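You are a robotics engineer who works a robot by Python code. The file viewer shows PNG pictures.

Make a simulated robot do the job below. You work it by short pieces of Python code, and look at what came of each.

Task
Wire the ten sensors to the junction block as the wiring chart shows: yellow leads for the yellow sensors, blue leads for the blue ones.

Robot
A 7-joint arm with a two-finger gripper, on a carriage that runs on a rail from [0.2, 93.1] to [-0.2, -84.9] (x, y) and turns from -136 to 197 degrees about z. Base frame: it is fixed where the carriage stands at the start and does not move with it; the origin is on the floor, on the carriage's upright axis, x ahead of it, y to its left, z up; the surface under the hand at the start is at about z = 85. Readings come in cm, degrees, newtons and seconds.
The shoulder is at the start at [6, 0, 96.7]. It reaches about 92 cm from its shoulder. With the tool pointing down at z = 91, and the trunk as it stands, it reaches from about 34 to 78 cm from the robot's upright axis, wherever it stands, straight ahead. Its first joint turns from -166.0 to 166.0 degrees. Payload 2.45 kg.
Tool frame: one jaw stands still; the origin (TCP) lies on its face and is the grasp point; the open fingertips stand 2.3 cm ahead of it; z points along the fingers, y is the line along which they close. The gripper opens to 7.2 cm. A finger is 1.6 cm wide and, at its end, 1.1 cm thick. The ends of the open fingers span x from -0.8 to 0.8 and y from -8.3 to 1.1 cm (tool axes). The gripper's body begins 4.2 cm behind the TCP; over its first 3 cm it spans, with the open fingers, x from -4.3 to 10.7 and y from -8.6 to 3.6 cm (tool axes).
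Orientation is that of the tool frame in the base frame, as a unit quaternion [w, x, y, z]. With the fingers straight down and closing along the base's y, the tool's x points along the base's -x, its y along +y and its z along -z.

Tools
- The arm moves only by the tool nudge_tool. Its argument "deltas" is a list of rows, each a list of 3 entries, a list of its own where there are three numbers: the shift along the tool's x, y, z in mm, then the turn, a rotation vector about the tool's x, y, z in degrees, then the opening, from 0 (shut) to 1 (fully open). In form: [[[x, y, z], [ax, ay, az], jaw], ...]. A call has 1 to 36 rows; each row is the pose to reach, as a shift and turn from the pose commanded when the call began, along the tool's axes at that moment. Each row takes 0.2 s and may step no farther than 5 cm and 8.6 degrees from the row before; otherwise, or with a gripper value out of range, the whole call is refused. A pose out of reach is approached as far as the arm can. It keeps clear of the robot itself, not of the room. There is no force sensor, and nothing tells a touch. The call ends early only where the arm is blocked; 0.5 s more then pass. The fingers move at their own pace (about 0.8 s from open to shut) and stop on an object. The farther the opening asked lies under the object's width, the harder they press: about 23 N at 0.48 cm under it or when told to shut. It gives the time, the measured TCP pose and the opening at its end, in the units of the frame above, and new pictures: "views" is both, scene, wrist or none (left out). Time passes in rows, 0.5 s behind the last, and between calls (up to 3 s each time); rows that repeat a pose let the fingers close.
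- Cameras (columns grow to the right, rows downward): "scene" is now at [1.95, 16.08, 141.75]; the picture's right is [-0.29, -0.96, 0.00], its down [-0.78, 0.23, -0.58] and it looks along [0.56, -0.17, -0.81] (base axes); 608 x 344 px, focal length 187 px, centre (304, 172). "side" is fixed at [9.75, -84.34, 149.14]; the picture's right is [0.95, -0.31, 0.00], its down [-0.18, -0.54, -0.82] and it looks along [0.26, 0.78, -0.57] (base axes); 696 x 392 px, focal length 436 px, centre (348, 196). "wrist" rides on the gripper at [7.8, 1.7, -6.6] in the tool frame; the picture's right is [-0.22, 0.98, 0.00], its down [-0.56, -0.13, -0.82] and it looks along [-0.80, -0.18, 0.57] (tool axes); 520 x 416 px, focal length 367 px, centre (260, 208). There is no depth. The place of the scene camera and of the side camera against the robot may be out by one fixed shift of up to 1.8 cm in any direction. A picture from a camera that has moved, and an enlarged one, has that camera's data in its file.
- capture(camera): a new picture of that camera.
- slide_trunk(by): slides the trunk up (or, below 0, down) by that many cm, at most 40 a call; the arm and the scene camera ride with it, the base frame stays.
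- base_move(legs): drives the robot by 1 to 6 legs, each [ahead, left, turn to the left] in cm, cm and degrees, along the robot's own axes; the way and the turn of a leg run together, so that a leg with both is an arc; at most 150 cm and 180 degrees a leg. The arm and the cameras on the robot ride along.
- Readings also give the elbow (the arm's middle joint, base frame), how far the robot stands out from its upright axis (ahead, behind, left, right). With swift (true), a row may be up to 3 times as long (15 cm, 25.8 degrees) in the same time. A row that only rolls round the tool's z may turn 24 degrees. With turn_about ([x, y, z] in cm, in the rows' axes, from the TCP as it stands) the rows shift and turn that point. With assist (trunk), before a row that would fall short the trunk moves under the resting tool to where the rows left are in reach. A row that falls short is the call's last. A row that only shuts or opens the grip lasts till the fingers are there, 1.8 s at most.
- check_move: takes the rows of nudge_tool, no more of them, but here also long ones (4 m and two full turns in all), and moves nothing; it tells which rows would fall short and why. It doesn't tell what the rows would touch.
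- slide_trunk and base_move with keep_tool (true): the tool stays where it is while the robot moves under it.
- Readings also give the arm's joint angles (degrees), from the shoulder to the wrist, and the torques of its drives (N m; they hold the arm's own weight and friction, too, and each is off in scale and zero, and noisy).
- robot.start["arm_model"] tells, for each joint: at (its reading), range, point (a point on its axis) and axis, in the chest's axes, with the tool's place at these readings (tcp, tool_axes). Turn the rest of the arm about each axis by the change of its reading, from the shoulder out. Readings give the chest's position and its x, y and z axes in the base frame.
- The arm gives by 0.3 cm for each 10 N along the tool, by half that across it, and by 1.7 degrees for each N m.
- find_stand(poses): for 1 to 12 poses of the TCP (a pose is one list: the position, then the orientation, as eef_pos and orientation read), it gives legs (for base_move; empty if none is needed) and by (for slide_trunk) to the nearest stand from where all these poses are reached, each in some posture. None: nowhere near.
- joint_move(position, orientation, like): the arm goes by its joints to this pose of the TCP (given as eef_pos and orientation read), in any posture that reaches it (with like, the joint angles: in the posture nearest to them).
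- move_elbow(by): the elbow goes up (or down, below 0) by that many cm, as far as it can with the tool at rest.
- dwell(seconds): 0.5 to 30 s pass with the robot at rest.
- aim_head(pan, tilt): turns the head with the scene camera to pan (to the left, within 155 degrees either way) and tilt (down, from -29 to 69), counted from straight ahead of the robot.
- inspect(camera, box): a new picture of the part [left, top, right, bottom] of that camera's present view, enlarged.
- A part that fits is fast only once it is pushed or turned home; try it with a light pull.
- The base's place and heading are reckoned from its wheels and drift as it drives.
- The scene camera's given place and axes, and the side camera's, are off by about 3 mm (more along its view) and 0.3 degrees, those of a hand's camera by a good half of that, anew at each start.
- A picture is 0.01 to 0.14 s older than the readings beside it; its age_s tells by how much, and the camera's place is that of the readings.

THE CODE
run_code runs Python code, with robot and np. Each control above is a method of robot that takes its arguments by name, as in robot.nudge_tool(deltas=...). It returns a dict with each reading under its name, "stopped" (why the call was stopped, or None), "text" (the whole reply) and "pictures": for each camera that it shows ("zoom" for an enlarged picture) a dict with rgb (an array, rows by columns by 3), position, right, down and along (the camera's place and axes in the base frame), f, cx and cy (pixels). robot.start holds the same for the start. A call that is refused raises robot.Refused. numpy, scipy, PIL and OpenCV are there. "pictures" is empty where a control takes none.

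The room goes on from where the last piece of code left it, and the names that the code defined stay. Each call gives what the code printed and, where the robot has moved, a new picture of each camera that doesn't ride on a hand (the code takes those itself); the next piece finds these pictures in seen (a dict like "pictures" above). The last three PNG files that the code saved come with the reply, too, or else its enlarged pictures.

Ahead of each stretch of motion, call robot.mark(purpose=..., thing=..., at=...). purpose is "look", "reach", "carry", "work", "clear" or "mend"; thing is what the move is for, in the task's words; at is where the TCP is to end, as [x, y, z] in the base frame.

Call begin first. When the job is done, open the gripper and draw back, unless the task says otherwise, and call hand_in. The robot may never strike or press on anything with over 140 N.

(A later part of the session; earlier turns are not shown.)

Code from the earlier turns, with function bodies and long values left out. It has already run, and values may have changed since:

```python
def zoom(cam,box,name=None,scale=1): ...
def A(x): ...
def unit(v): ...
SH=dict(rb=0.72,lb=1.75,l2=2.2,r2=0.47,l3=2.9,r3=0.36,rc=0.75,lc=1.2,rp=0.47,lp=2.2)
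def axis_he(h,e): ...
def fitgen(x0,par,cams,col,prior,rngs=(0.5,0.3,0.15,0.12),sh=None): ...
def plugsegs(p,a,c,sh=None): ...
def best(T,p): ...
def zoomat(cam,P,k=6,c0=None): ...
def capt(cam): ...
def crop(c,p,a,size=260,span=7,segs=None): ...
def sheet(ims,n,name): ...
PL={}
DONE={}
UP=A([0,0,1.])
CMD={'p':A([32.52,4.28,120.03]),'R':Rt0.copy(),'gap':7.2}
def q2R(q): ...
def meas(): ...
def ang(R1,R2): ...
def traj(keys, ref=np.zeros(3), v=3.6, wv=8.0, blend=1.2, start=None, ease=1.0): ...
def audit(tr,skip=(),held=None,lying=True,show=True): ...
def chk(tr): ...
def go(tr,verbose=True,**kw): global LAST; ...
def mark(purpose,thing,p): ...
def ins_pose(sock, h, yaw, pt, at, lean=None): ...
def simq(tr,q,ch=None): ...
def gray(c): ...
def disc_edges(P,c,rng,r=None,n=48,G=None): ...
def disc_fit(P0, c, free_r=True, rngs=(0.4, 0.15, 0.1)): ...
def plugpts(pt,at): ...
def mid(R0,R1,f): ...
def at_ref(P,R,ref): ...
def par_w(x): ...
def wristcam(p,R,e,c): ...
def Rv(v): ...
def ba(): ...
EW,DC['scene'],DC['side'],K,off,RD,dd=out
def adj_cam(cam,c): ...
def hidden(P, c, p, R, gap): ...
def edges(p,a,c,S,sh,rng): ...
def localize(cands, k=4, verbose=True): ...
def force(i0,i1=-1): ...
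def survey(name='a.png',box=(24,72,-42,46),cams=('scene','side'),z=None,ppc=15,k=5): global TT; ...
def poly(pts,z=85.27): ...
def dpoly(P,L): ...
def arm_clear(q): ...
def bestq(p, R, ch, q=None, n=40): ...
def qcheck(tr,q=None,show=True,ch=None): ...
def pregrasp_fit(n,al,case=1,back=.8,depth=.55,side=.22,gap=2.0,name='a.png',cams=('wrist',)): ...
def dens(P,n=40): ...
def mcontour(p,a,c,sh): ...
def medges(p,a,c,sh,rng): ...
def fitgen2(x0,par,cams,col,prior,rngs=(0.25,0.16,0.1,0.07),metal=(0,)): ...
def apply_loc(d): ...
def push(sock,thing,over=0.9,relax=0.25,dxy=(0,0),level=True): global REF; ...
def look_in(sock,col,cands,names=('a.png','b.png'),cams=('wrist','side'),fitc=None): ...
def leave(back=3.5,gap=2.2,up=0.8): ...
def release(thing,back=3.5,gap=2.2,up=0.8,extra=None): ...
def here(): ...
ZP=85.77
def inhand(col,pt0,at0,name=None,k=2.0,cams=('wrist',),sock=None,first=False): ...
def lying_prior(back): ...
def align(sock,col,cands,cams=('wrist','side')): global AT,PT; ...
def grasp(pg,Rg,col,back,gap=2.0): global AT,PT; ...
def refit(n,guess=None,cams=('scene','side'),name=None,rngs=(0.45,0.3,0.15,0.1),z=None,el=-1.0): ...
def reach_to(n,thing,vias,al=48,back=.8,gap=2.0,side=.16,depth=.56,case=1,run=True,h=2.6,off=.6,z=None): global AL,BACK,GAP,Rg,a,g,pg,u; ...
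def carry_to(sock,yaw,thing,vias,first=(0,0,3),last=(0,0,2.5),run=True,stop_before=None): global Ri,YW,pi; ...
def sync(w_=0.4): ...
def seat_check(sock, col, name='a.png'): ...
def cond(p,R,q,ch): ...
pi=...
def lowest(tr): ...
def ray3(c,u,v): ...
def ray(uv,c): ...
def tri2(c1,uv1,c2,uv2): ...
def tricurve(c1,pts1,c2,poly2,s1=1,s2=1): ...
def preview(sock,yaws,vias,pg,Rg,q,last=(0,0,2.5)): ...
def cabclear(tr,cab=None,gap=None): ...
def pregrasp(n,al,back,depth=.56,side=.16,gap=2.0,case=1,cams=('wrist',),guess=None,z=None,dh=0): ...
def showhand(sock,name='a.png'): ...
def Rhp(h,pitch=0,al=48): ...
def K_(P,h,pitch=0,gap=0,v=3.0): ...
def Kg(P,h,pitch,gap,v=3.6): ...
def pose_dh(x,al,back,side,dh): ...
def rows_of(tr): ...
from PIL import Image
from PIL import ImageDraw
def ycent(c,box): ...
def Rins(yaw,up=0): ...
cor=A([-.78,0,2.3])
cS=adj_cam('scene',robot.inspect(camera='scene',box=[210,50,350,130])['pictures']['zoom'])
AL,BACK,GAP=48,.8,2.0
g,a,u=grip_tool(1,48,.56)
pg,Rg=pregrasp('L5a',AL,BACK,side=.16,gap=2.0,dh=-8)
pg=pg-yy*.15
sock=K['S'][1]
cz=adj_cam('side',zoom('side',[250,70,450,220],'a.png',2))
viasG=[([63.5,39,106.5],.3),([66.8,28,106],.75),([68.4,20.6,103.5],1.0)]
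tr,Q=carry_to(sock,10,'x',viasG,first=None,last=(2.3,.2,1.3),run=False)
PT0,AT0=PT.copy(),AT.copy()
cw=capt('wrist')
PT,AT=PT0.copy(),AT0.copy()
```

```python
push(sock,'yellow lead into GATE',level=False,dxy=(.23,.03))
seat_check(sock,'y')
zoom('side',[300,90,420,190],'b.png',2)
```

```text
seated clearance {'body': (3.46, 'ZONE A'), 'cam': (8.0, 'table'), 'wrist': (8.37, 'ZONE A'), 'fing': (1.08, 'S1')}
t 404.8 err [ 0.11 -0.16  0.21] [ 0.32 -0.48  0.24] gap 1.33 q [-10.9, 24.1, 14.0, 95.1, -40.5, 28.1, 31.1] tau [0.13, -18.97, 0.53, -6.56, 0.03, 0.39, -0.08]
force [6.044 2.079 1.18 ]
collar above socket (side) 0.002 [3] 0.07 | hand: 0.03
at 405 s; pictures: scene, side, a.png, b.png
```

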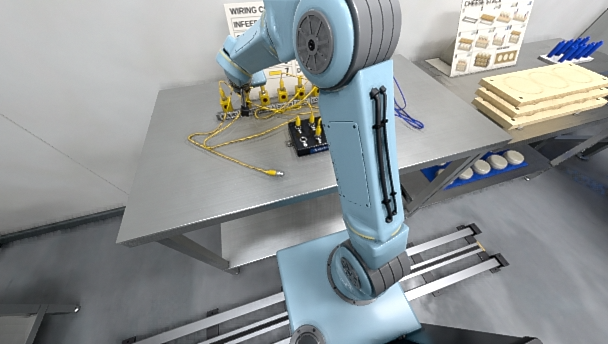

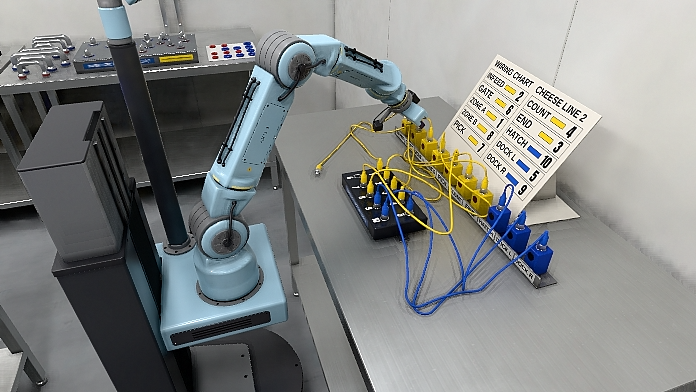

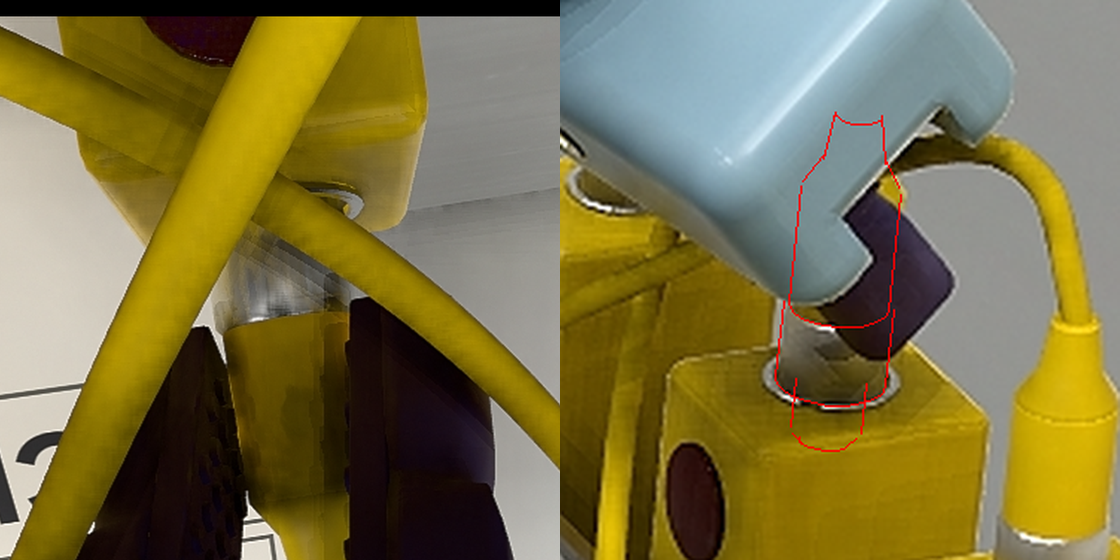

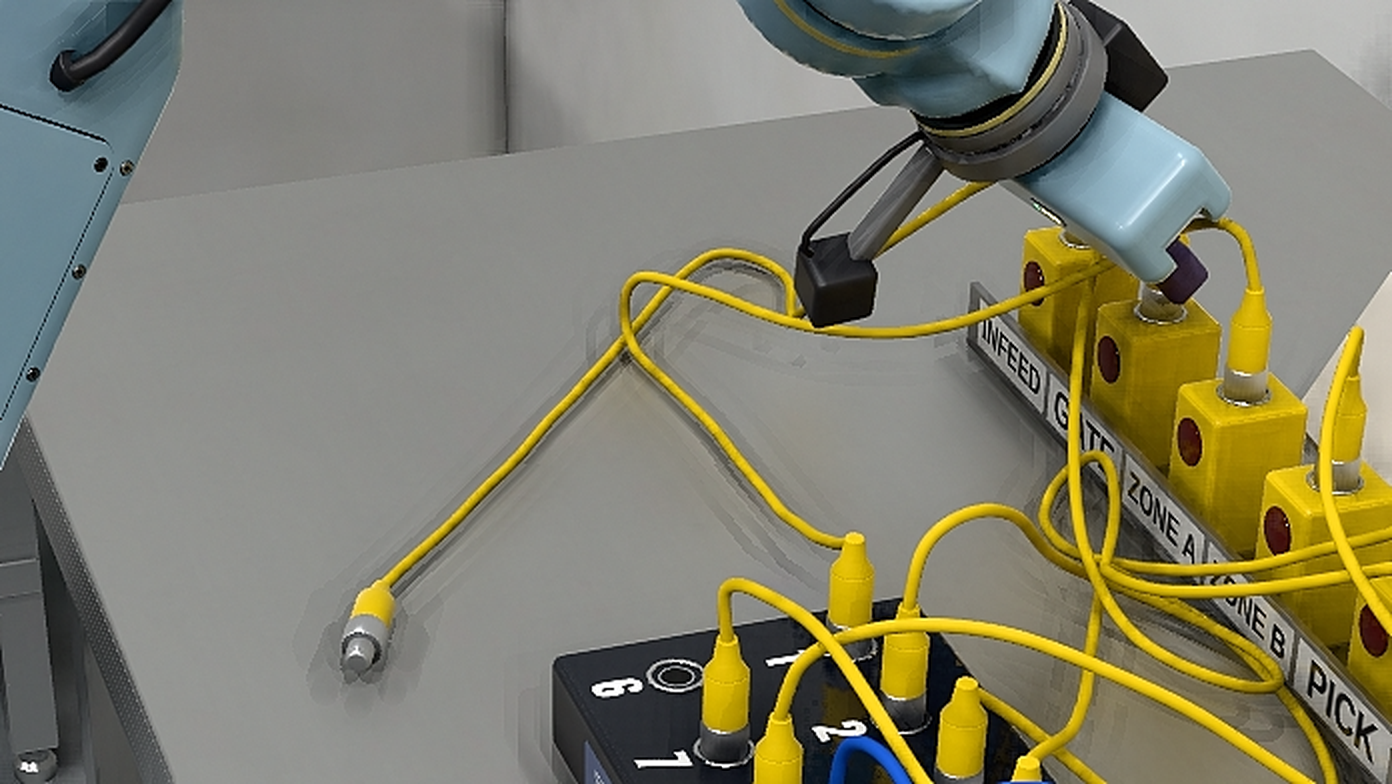

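```python
DONE['GATE']=sock
R_=CMD['R']; pe=CMD['p']+R_[:,1]*.32-R_[:,2]*3.6+UP*6.5
release('yellow lead in GATE',back=3.0,gap=2.1,up=1.0,extra=[(pe,R_,2.1,2.8)]); here(); sync()
print(CMD['p']+CMD['R']@g)
cz=adj_cam('side',zoom('side',[290,70,450,200],'a.png',2))
survey('b.png',box=(22,70,-4,54),cams=('scene',),ppc=16)
```

```text
t 406.9 err [-0.17  0.04 -0.05] [-0.19  0.06  0.2 ] gap 2.14 q [-7.8, 17.7, 19.0, 88.5, -35.8, 43.4, 17.7] tau [-0.32, -16.88, 0.31, -8.91, -0.35, -0.86, -0.07]
[ 63.567  19.676 102.501]
at 407 s; pictures: scene, side, a.png, b.png
```

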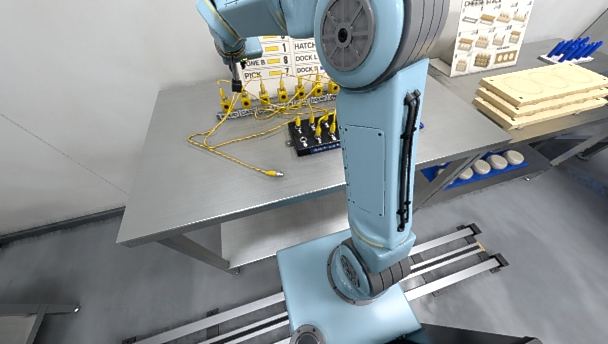

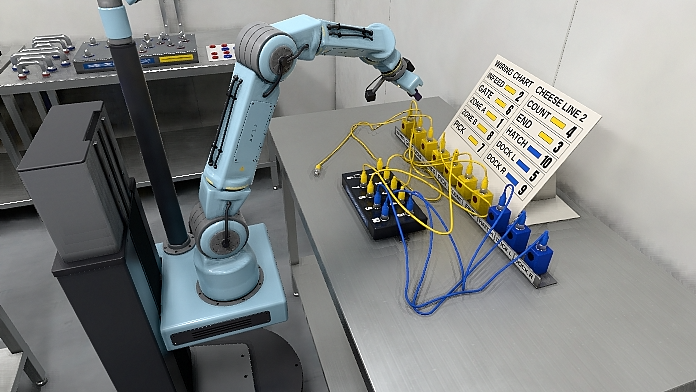

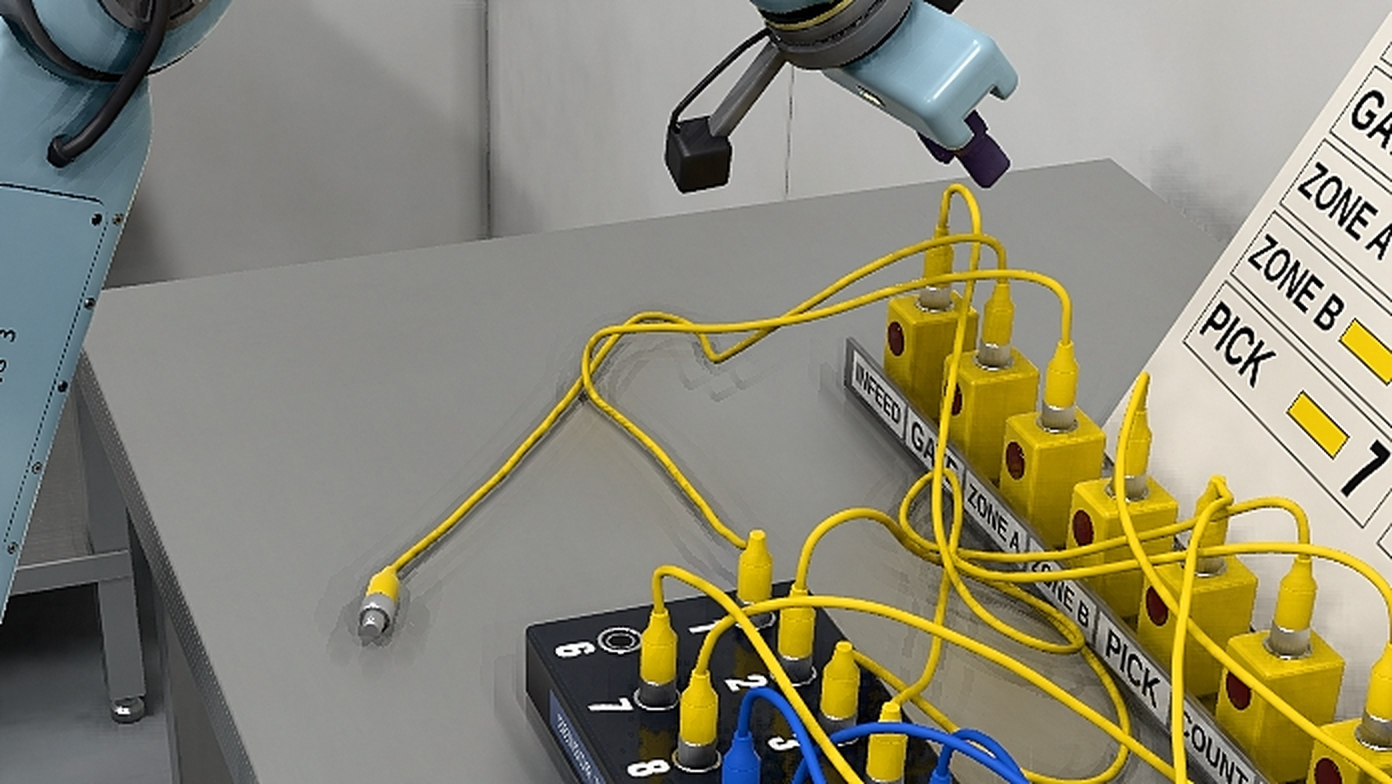

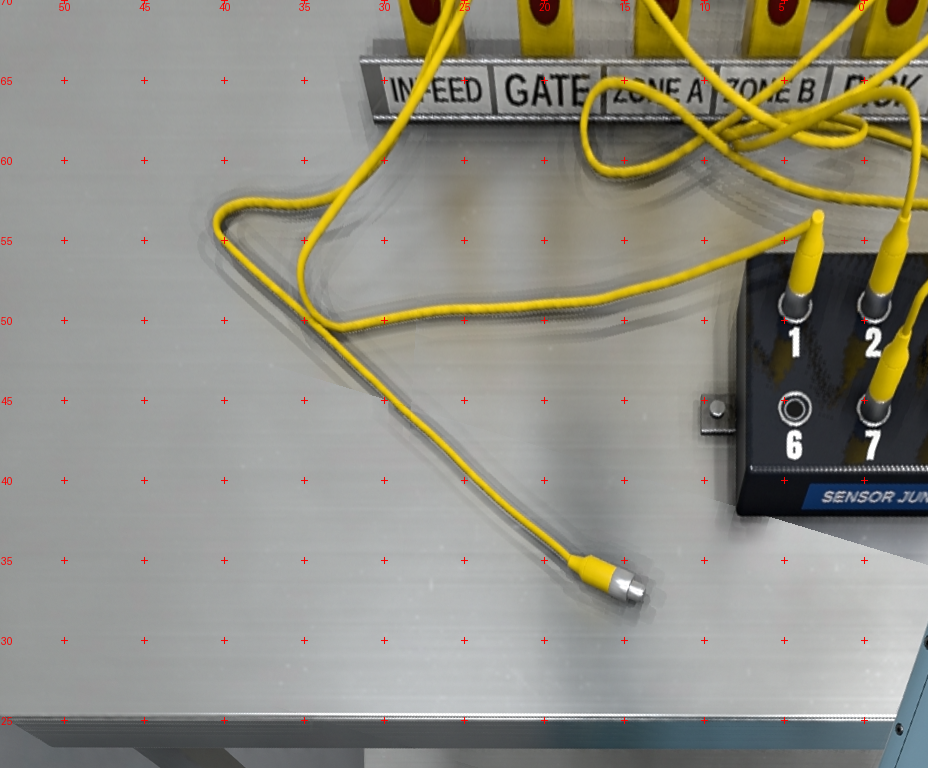

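```python
refit('L5b',guess=(33.7,15.8,-117),cams=('scene','side'),name='a.png')
tr,Q=reach_to('L5b','yellow lead for GATE, second plug',[([56,20,104.5],.2),([42,19,100],.72)],al=48,back=.8,gap=2.0,side=.22,run=False)
print(Q[::3].round())
preview(K['B'][5],(15,25,35),[([35,14,95],.25),([39,8,100],.75)],pg,Rg,Q[-1,:7])
```

```text
L5b [  33.676   15.65    85.77  -114.956   -1.   ] [52, 38] 0.21 moved [0.58  8.743 9.575]
at grasp {'body': (2.21, 'table'), 'cam': (10.88, 'table'), 'wrist': (5.22, 'table'), 'fing': (7.13, 'block')}
17 rows, max step [3.4 7.6] {'body': (4.81, 'table', 16), 'cam': (12.96, 'L5b', 16), 'wrist': (7.82, 'table', 16), 'fing': (1.36, 'L5b', 16)}
end q [-21.  23.  28. 112. -61. 119. -47.] margin [143.  95. 119.  35. 101.  40. 120.] dq [ 2.  2.  2.  5.  4. 10.  8.] ikerr 0.01 min|q6| 45.0 arm clear 11.3 elbow [ 23.   9. 121.]
every row is in reach
[[ -8.  18.  19.  88. -36.  45.  17.   0.]
 [ -8.  14.  23.  85. -38.  72.  -6.   0.]
 [-11.  15.  24.  85. -46.  95. -25.   0.]
 [-15.  16.  25.  88. -57. 116. -43.   0.]
 [-19.  18.  27. 101. -63. 124. -51.   0.]
 [-21.  23.  28. 111. -61. 119. -47.   0.]]
yaw 15 18 {'body': (3.12, '8'), 'cam': (4.72, 'table'), 'wrist': (7.61, '7'), 'fing': (0.83, 'block')}
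end q [-15. -12.  -8. 143.  23.  10. -34.] margin [144.  69. 119.   4. 103.  47. 125.] dq [ 6.  5.  6.  5. 11. 13.  4.] ikerr 0.01 min|q6| 10.0 arm clear 10.8 elbow [  1.  -2. 125.]
yaw 25 18 {'body': (1.97, '8'), 'cam': (4.72, 'table'), 'wrist': (7.04, '7'), 'fing': (0.82, '7')}
end q [-19. -12. -16. 142.  46.  18. -73.] margin [144.  69. 119.   5. 103.  47.  99.] dq [ 7.  5.  8.  5. 15. 12.  9.] ikerr 0.0 min|q6| 18.0 arm clear 10.8 elbow [  2.  -2. 125.]
yaw 35 17 {'body': (0.85, '8'), 'cam': (4.72, 'table'), 'wrist': (6.51, '7'), 'fing': (0.42, '7')}
end q [-10. -10. -13. 140.  51.  31. -96.] margin [144.  70. 119.   7. 103.  47.  76.] dq [ 4.  5.  7.  5. 17. 10. 12.] ikerr 0.01 min|q6| 31.0 arm clear 10.8 elbow [  3.  -1. 125.]
at 407 s; pictures: scene, side, a.png
```

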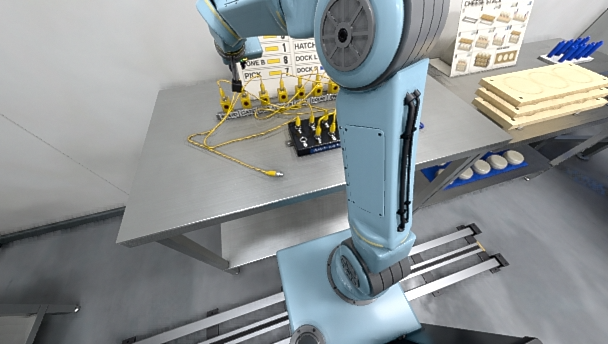

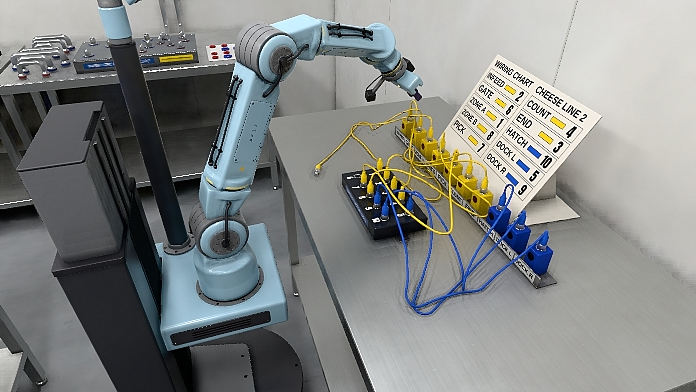

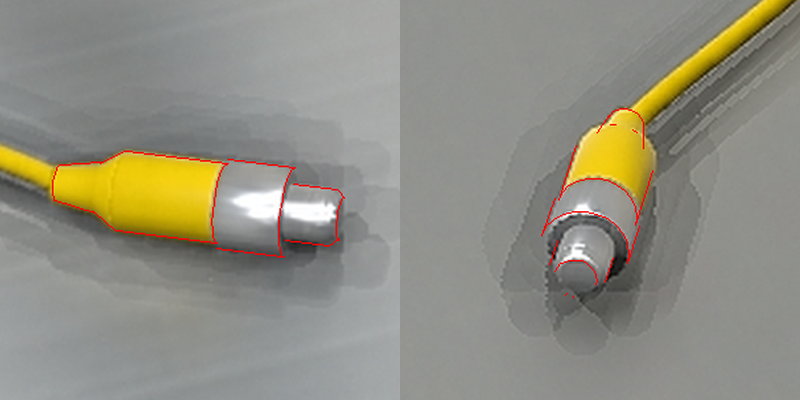

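```python
mark('reach','yellow lead for GATE, second plug',pg); go(tr)
pg,Rg=pregrasp('L5b',AL,BACK,side=.22,gap=2.0,z=ZP-.11)
```

```text
t 410.7 err [-0.05  0.08 -0.07] [0.08 0.07 0.06] gap 1.97 q [-20.2, 23.5, 28.8, 111.5, -60.9, 118.4, -46.2] tau [-0.33, -16.09, 1.04, -6.48, -0.25, 0.47, 0.08]
reading-cmd [-0.001  0.063 -0.057]
L5b [  33.689   15.792   85.66  -114.811   -1.   ] [42, 42] 0.51 moved [0.012 0.141 0.145]
to go [ 0.552 -0.174 -2.653] turn 0.1 {'body': (2.1, 'table'), 'cam': (10.77, 'table'), 'wrist': (5.11, 'table'), 'fing': (7.26, 'block')}
at 411 s; pictures: scene, side, a.png
```

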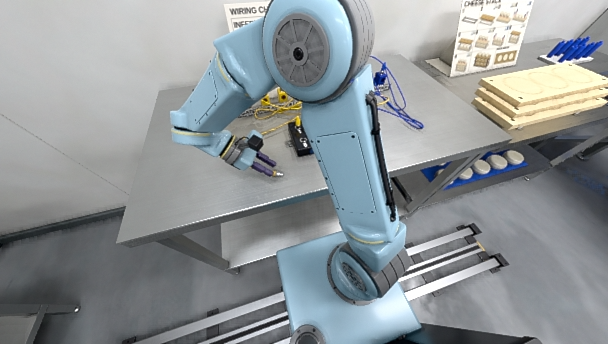

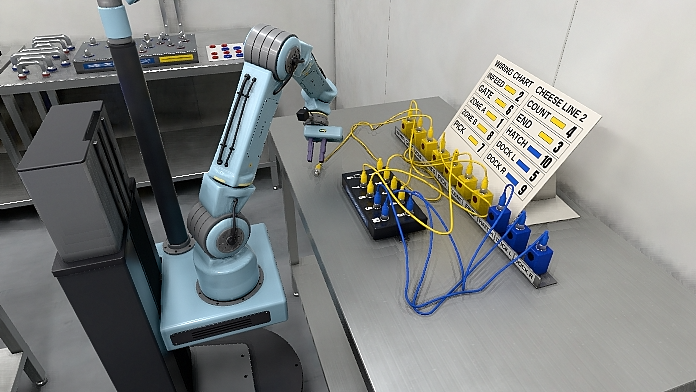

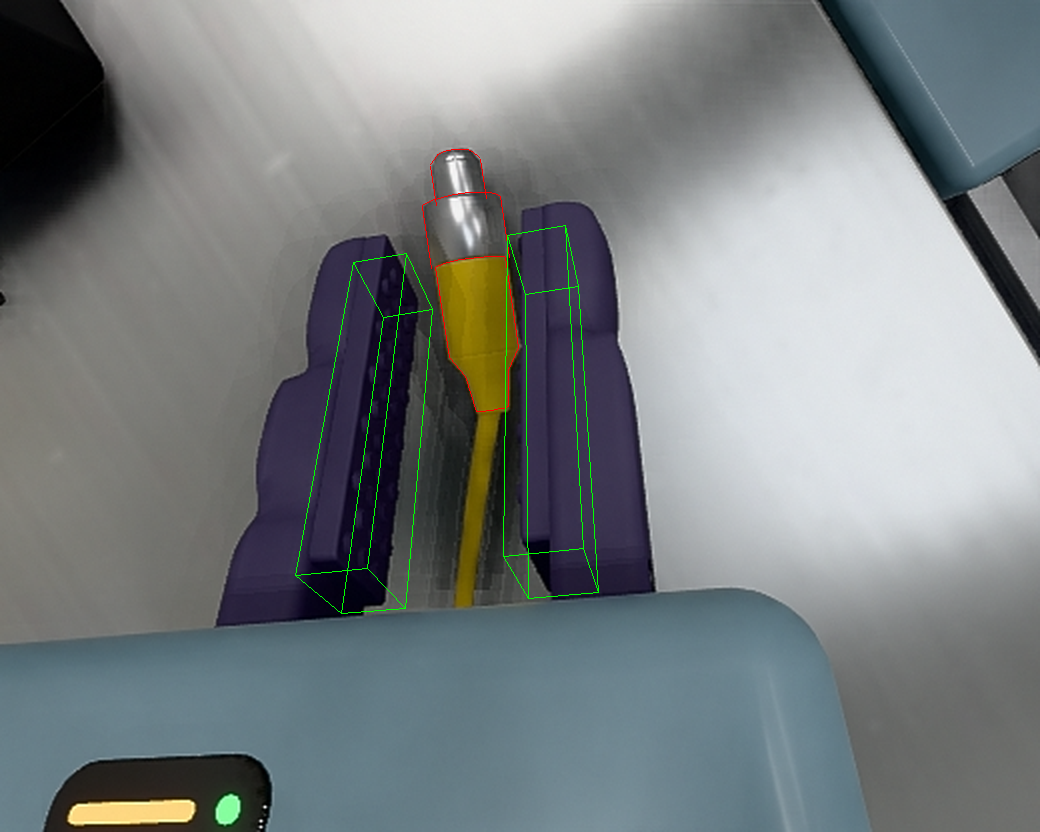

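```python
pg=pg-UP*.05+axis_he(-114.8,0)*.08
grasp(pg,Rg,'y',BACK); PL.pop('L5b')
p0_,a0_=lying_prior(BACK); p0_=p0_+unit(np.cross(a0_,[0,1,0]))*.1
PT,AT=inhand('y',p0_,a0_,'a.png',cams=('wrist','side'))
uu=unit(np.cross(AT,[0,1,0])); print('depth',(cor-PT)@uu)
sock=K['B'][5]; print(sock)
tr,Q=carry_to(sock,28,'x',[([36,14,94.5],.25),([40.5,8.5,99],.72)],run=False)
print(Q[::2].round()); cabclear(tr[-8:],{'7':A([(41.6,.5,93),(41.8,0,95),(42,-2,96.5),(42,-6,97)])})
```

```text
t 412.2 err [ 0.21 -0.17 -0.04] [0.12 0.1  0.01] gap 1.35 q [-20.0, 26.3, 28.4, 113.0, -59.4, 113.1, -42.0] tau [-0.19, -17.21, 1.37, -5.84, -0.16, 0.44, 0.09]
reading-cmd [ 0.139 -0.167 -0.022]
in hand [ 0.189 -0.653  2.273] axial,depth,lat [-0.113  0.008 -0.038] tilt [-0.318  0.106] [31, 36] 0.45 
in hand [ 0.165 -0.659  2.305] axial,depth,lat [-0.104 -0.052 -0.044] tilt [-0.262  0.038] [19, 25, 37] 0.39 
depth 0.7116340677471987
[41.628  5.139 88.658]
seated {'body': (1.47, '8'), 'cam': (4.91, 'table'), 'wrist': (6.71, '7'), 'fing': (0.67, '7')}
16 rows, max step [2.4 8. ] {'body': (2.83, '8', 15), 'cam': (6.76, 'table', 15), 'wrist': (6.88, 'table', 0), 'fing': (1.31, '7', 15), 'plug': (0.8, 'block', 15)}
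end q [-11. -10. -10. 141.  48.  23. -80.] margin [144.  71. 119.   6. 103.  48.  92.] dq [ 5.  5.  7.  5. 16. 11. 10.] ikerr 0.01 min|q6| 23.0 arm clear 10.8 elbow [  3.  -1. 125.]
every row is in reach
[[-20.  26.  28. 113. -60. 114. -42.   0.]
 [-18.  21.  28. 111. -60. 116. -46.   0.]
 [-12.  11.  28. 111. -52. 106. -45.   0.]
 [ -6.   3.  25. 113. -41.  92. -43.   0.]
 [ -1.  -4.  21. 116. -27.  77. -43.   0.]
 [  2.  -9.  14. 120. -12.  61. -46.   0.]
 [  1. -12.   5. 130.  11.  41. -54.   0.]
 [ -8. -12.  -8. 139.  40.  26. -74.   0.]
 [-11. -10. -10. 141.  48.  23. -80.   0.]]
[(np.float64(7.9), 'fing-7'), (np.float64(7.0), 'fing-7'), (np.float64(5.7), 'fing-7'), (np.float64(4.4), 'fing-7'), (np.float64(2.6), 'body-7'), (np.float64(1.3), 'body-7'), (np.float64(0.5), 'body-7'), (np.float64(0.3), 'body-7')]
at 412 s; pictures: scene, side, a.png
```

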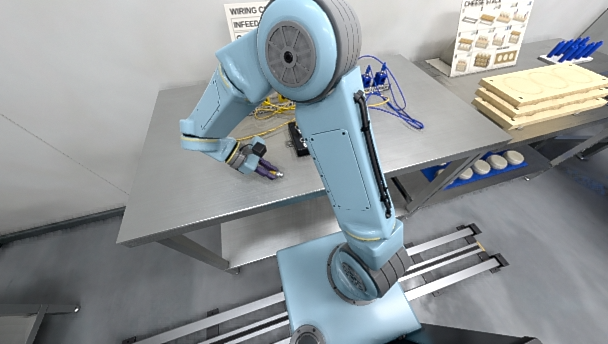

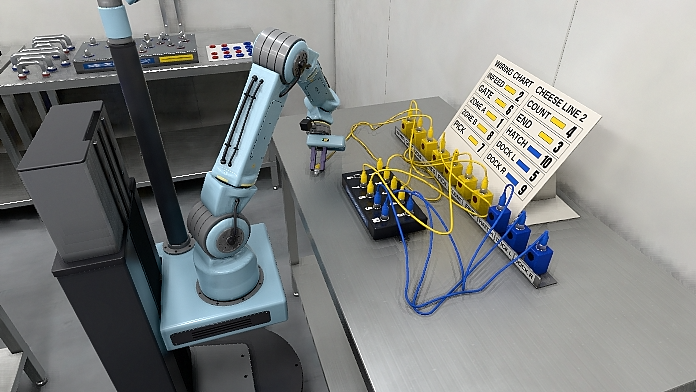

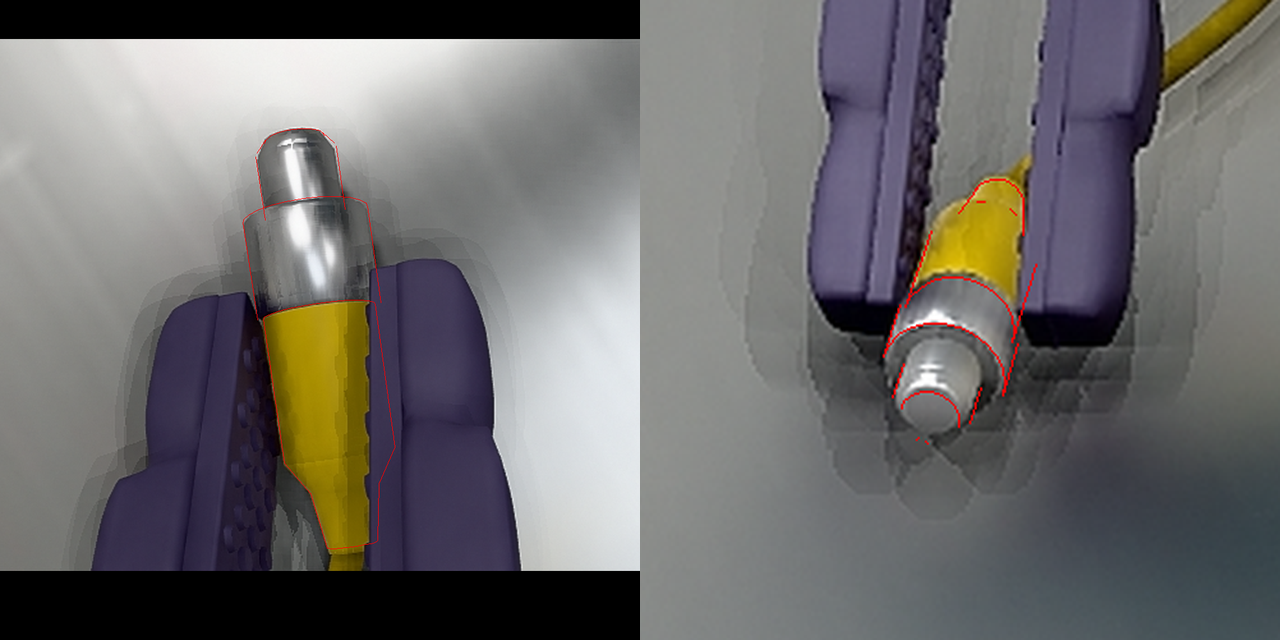

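```python
R0=CMD['R']; pi,Ri=ins_pose(sock,1.85,28,PT,AT)
ks=[(CMD['p']+UP*3,R0,0,2.2)]+[(at_ref(P,mid(R0,Ri,f),g),mid(R0,Ri,f),0) for P,f in [([36,14,94],.28),([40.3,8.3,97.8],.82)]]+[(pi+A([0,.2,2.2]),Ri,0,1.4),(pi,Ri,0,1.1)]
tr=traj(ks,ref=g); w_=audit(tr[1:],held={'plug':plugpts(PT,AT)}); Q=qcheck(tr); r=chk(tr); assert 'every row' in r['text']
mark('carry','yellow lead for GATE, second plug',pi); go(tr)
PT0,AT0=PT.copy(),AT.copy()
O=align(sock,'y',[('B',5)])
zoom('side',[290,80,470,230],'b.png',2)
```

```text
18 rows, max step [2. 8.] {'body': (2.83, '8', 17), 'cam': (6.76, 'table', 17), 'wrist': (6.86, 'table', 0), 'fing': (1.31, '7', 17), 'plug': (0.8, 'block', 17)}
end q [-12. -10. -12. 141.  47.  23. -80.] margin [144.  71. 119.   6. 103.  48.  92.] dq [ 4.  5.  6.  3. 11.  8.  9.] ikerr 0.01 min|q6| 23.0 arm clear 10.8 elbow [  3.  -2. 125.]
every row is in reach
t 416.3 err [ 0.1  -0.12 -0.17] [ 0.05 -0.12  0.25] gap 1.3 q [-14.6, -10.5, -13.8, 140.9, 46.9, 22.5, -79.6] tau [-0.17, -5.25, 0.03, -8.11, 0.06, -0.44, -0.06]
   B 5 [-0.173 -0.078] 0.522 47
  shift [ 0.026  0.031  0.06   0.004 -0.008  0.003] n 1 chi2 0.2
reading-cmd [ 0.171 -0.12  -0.124] true-cmd [ 0.197 -0.089 -0.062]
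in hand [ 0.17  -0.641  2.299] axial,depth,lat [-0.001 -0.008 -0.026] tilt [-1.681  0.072] [18, 0, 36] 0.38 ('tip-socket', array([ 0.129, -0.101,  0.871]), 'lean', array([-1.461, -0.754]))
at 416 s; pictures: scene, side, a.png, b.png
```

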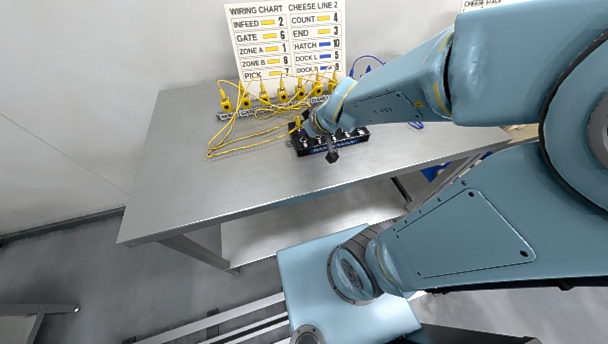

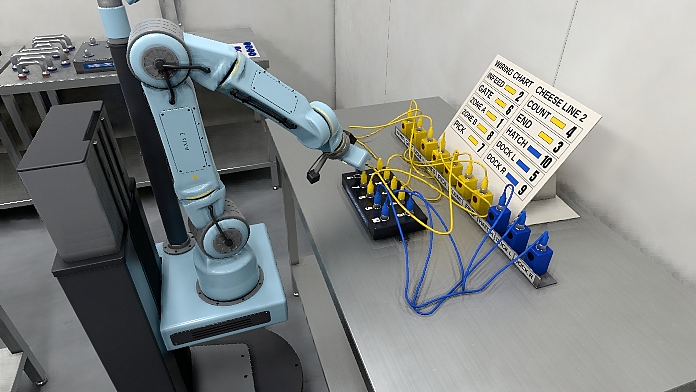

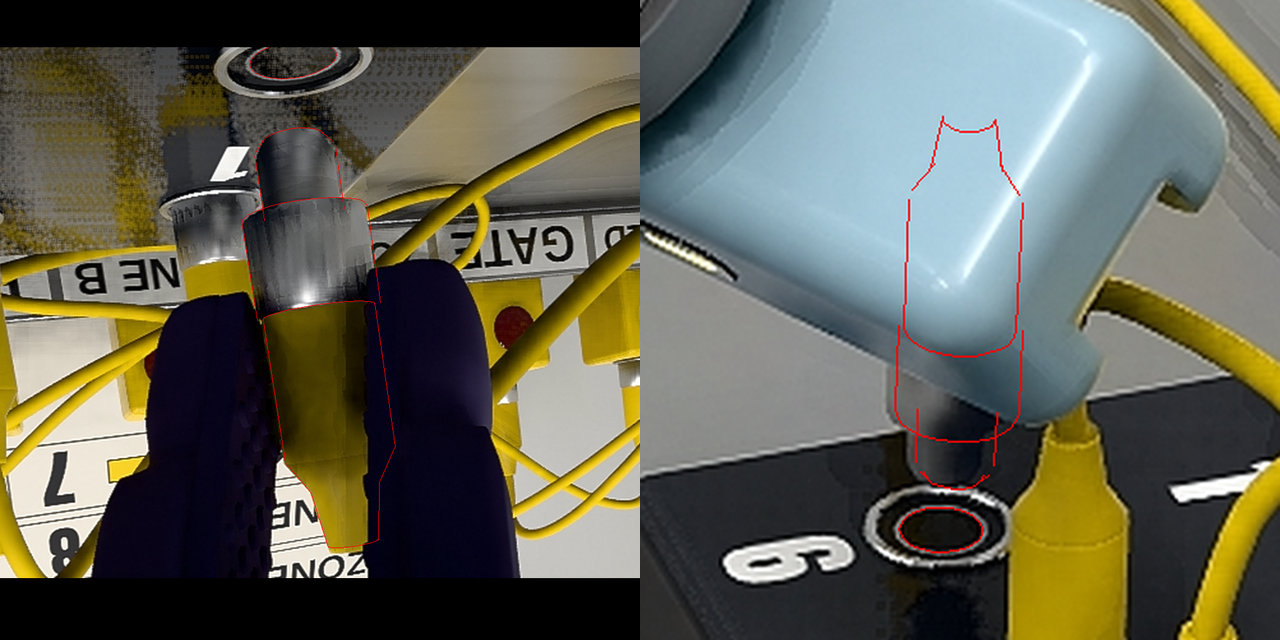

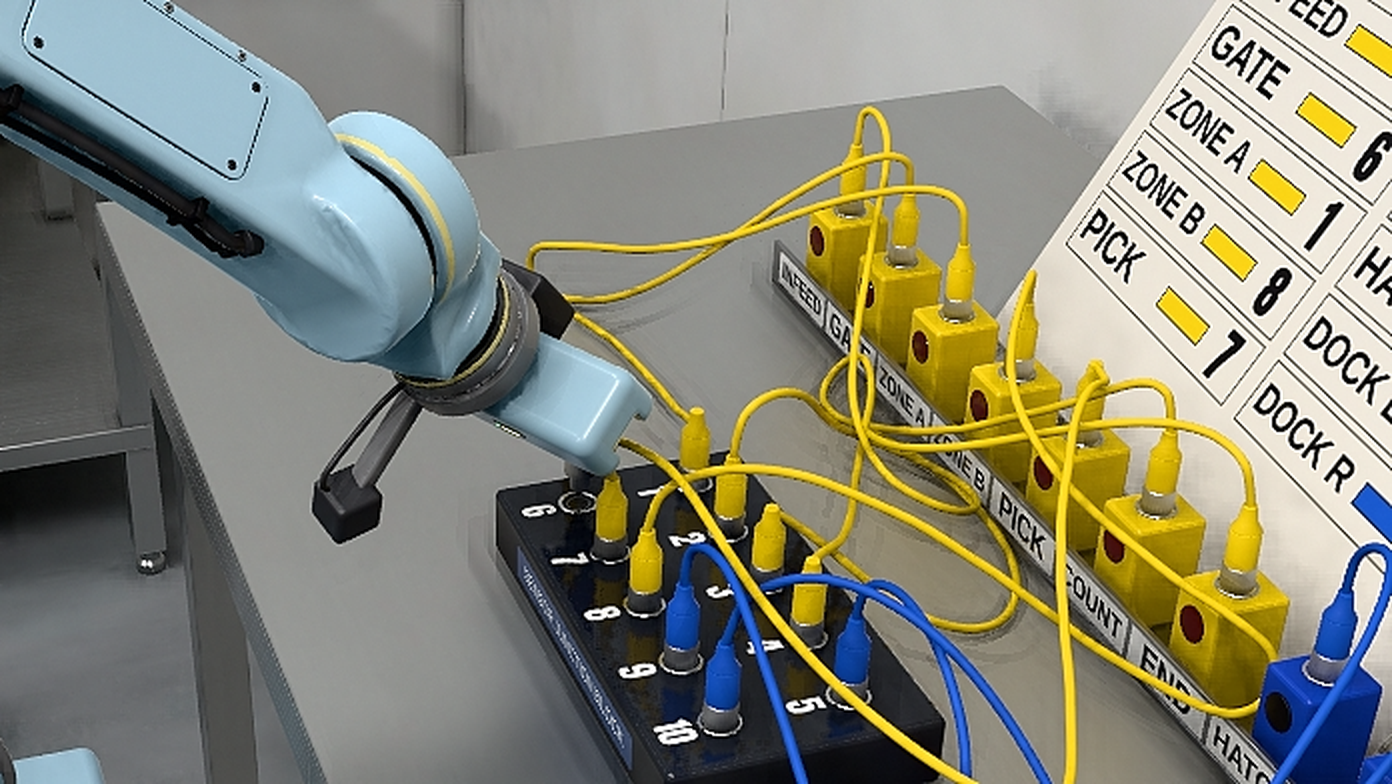

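```python
push(sock,'yellow lead into socket 6',level=False,dxy=(.11,.055))
seat_check(sock,'y')
```

```text
seated clearance {'body': (1.39, '8'), 'cam': (4.97, 'table'), 'wrist': (6.68, '7'), 'fing': (0.8, 'block')}
t 418.6 err [-0.1  -0.09  0.15] [-0.01 -0.62  0.05] gap 1.34 q [-19.1, -8.9, -17.8, 143.5, 59.9, 18.9, -91.0] tau [-2.05, -3.44, 1.06, -4.01, -0.03, 0.59, -0.08]
force [ 4.648 -3.354  5.73 ]
collar above socket (side) 0.0 [0] 0.0 | hand: -0.03
at 419 s; pictures: scene, side, a.png
```

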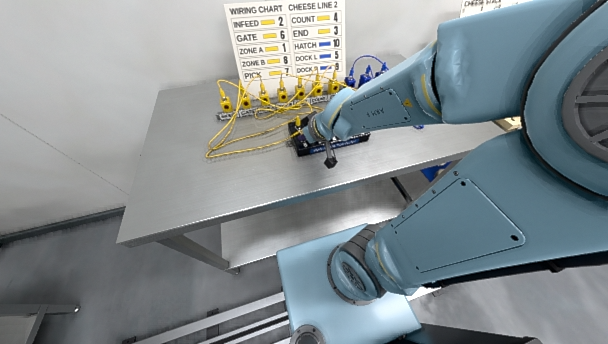

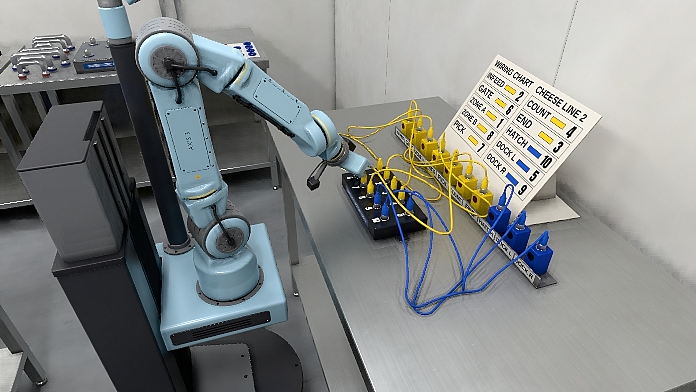

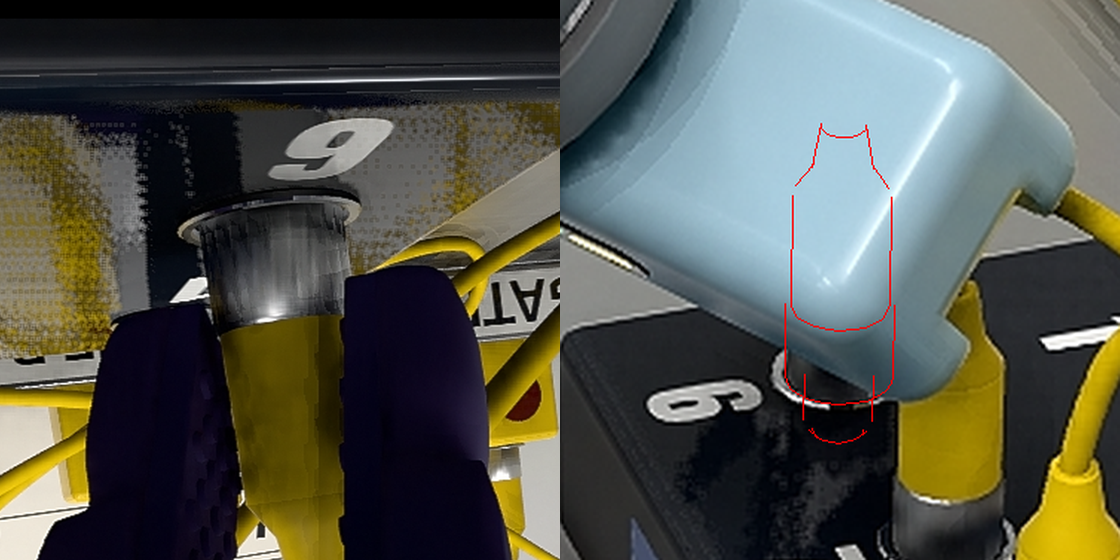

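```python
DONE['6']=sock
R_=CMD['R']; Re=Rins(10,0)
ex=[(at_ref([39,3.5,103],R_,g),R_,2.6,3.0),(at_ref([39,-10,114],Re,g),Re,7.2,3.4)]
o,ks,st=leave(3.2,2.1,3.2); t_=o+traj(ks+ex,start=st,blend=.7,ease=.6); qcheck(t_); audit(t_[4:]); r=chk(t_); assert 'every row' in r['text']
mark('clear','yellow lead in socket 6',t_[-1][0]); go(t_); here(); sync()
zoom('side',[335,145,435,235],'a.png',2)
zoom('side',[385,85,565,285],'b.png',2)
zoom('scene',[195,55,425,175],'c.png',2)
```

```text
end q [  8. -20. -15. 109.   3.  65. -57.] margin [145.  62. 129.   4. 105.  99.  82.] dq [ 4.  3.  3.  4. 12.  6. 11.] ikerr 0.01 min|q6| 19.0 arm clear 16.7 elbow [ -5.   0. 124.]
9 rows, max step [7.1 3.3] {'body': (7.94, '8', 0), 'cam': (11.41, 'table', 0), 'wrist': (13.08, '7', 0), 'fing': (3.42, '7', 0)}
every row is in reach
t 421.9 err [-0.21 -0.02  0.16] [0.08 0.03 0.02] gap 7.2 q [9.2, -20.3, -13.9, 108.8, 3.0, 66.0, -58.1] tau [-0.72, -2.48, 0.46, -8.98, 0.32, -0.74, -0.08]
at 422 s; pictures: scene, side, a.png, b.png, c.png
```

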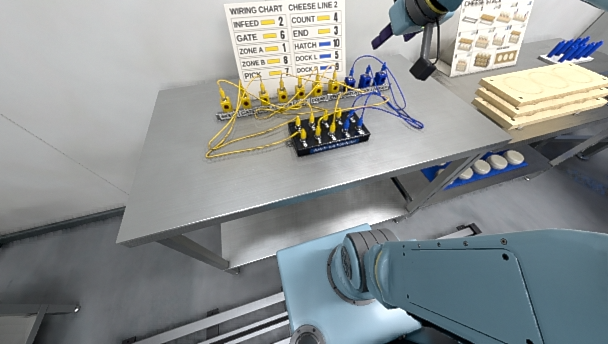

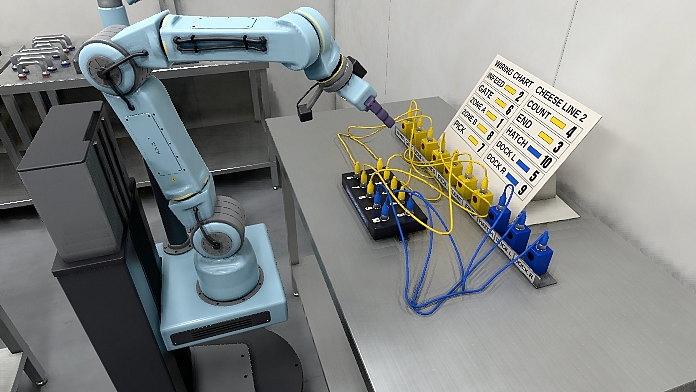

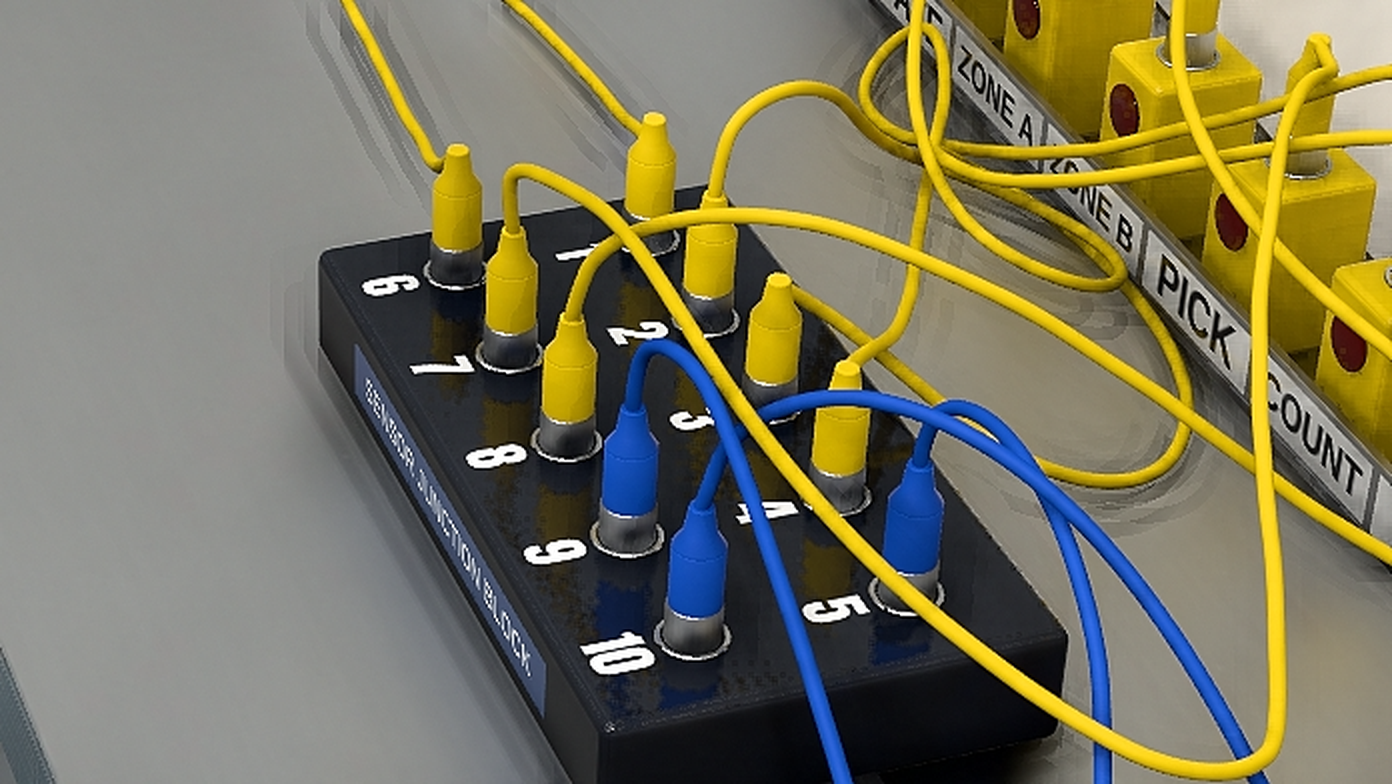

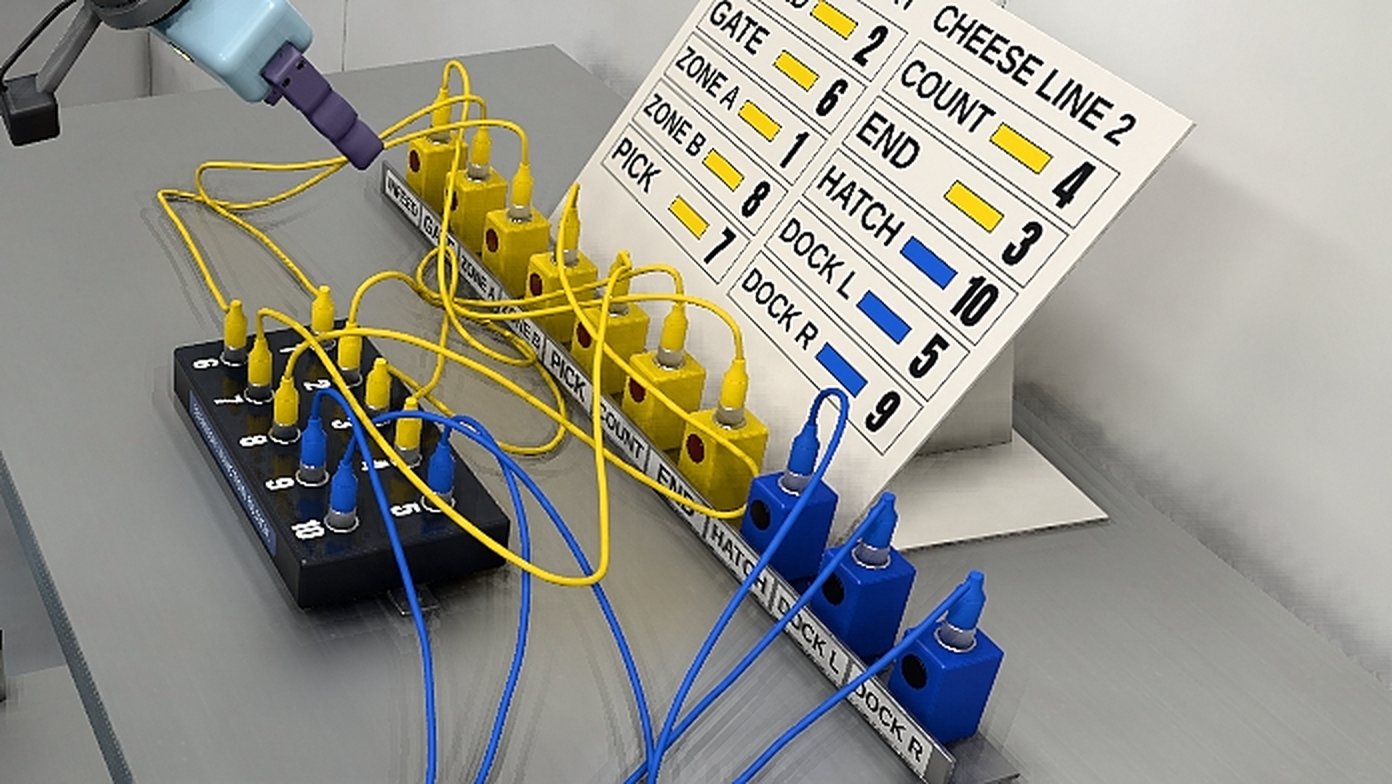

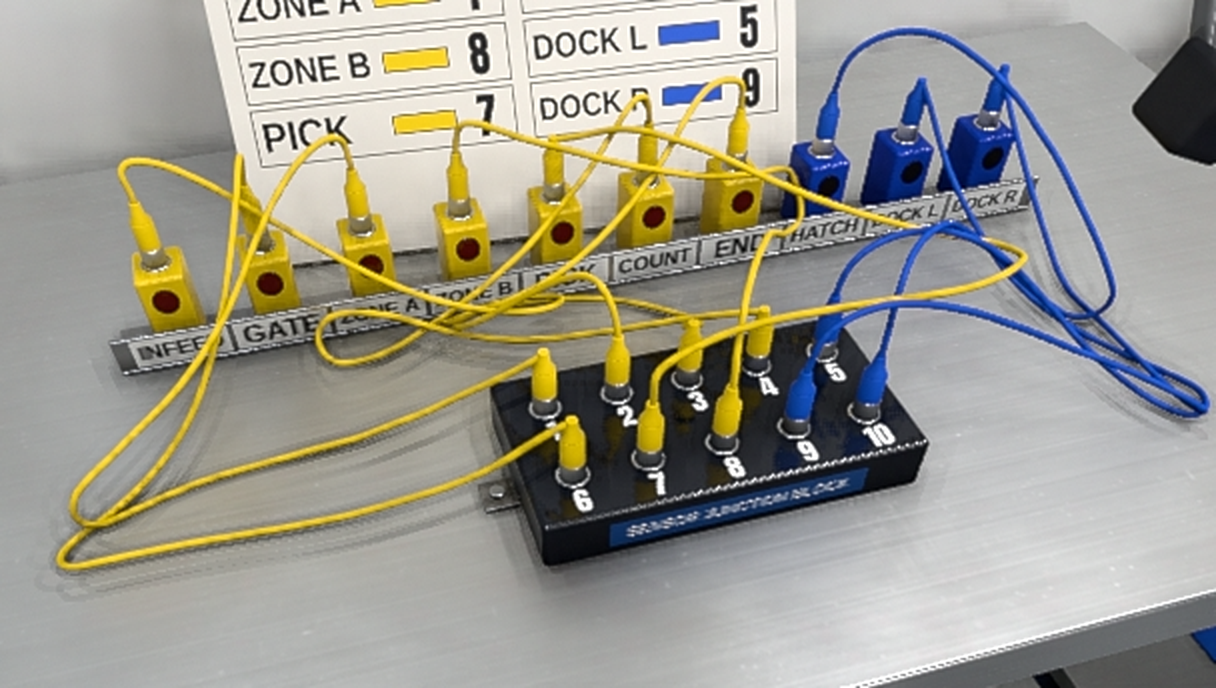

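```python
names=['INFEED','GATE','ZONE A','ZONE B','PICK','COUNT','END','HATCH','DOCK L','DOCK R']
items=[(names[i],K['S'][i],'y' if i<7 else 'b') for i in range(10)]+[(str(i+1),K['B'][i],'b' if i+1 in(5,9,10) else 'y') for i in range(10)]
ims={'side':[],'scene':[]}
for nm,s,col in items:
    out=[]
    for cam in ('side','scene'):
        P0=s+UP*SH['lc']; zs=zoomat(cam,P0+UP*.5,6)
        x,nn,md=fitgen([0,0,0],lambda x:(s+UP*x[0]-unit([x[1],x[2],-1])*SH['lc'],unit([x[1],x[2],-1]),SH),[zs],col,lambda x:A([x[0]/1,x[1]/.01,x[2]/.01]),rngs=(.35,.2,.12))
        out.append((round(x[0],2),nn[0]))
        im=crop(zs,P0,-UP,280,8,plugsegs(P0,-UP,zs)); ImageDraw.Draw(im).text((4,4),nm,fill=(255,0,0)); ims[cam].append(im)
    print(nm,out)
sheet(ims['side'],5,'a.png'); sheet(ims['scene'],5,'b.png')
```

```text
INFEED [(np.float64(-0.26), 38), (np.float64(-0.03), 52)]
GATE [(np.float64(-0.04), 52), (np.float64(-0.03), 33)]
ZONE A [(np.float64(-0.04), 52), (np.float64(-0.05), 52)]
ZONE B [(np.float64(-0.06), 43), (np.float64(-0.03), 52)]
PICK [(np.float64(-0.02), 31), (np.float64(-0.0), 44)]
COUNT [(np.float64(-0.02), 52), (np.float64(-0.18), 36)]
END [(np.float64(0.07), 52), (np.float64(-0.02), 52)]
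HATCH [(np.float64(-0.03), 52), (np.float64(-0.01), 52)]
DOCK L [(np.float64(-0.05), 45), (np.float64(-0.02), 46)]
DOCK R [(np.float64(-0.01), 46), (np.float64(-0.0), 42)]
1 [(np.float64(-0.02), 42), (np.float64(-0.03), 44)]
2 [(np.float64(-0.01), 44), (np.float64(-0.03), 46)]
3 [(np.float64(-0.05), 49), (np.float64(-0.02), 34)]
4 [(np.float64(-0.02), 45), (np.float64(-0.03), 39)]
5 [(np.float64(-0.02), 52), (np.float64(-0.01), 34)]
6 [(np.float64(-0.04), 49), (np.float64(-0.1), 40)]
7 [(np.float64(-0.04), 52), (np.float64(-0.06), 46)]
8 [(np.float64(-0.07), 52), (np.float64(-0.04), 38)]
9 [(np.float64(-0.04), 52), (np.float64(-0.05), 34)]
10 [(np.float64(-0.02), 52), (np.float64(-0.01), 46)]
at 422 s; pictures: a.png, b.png
```

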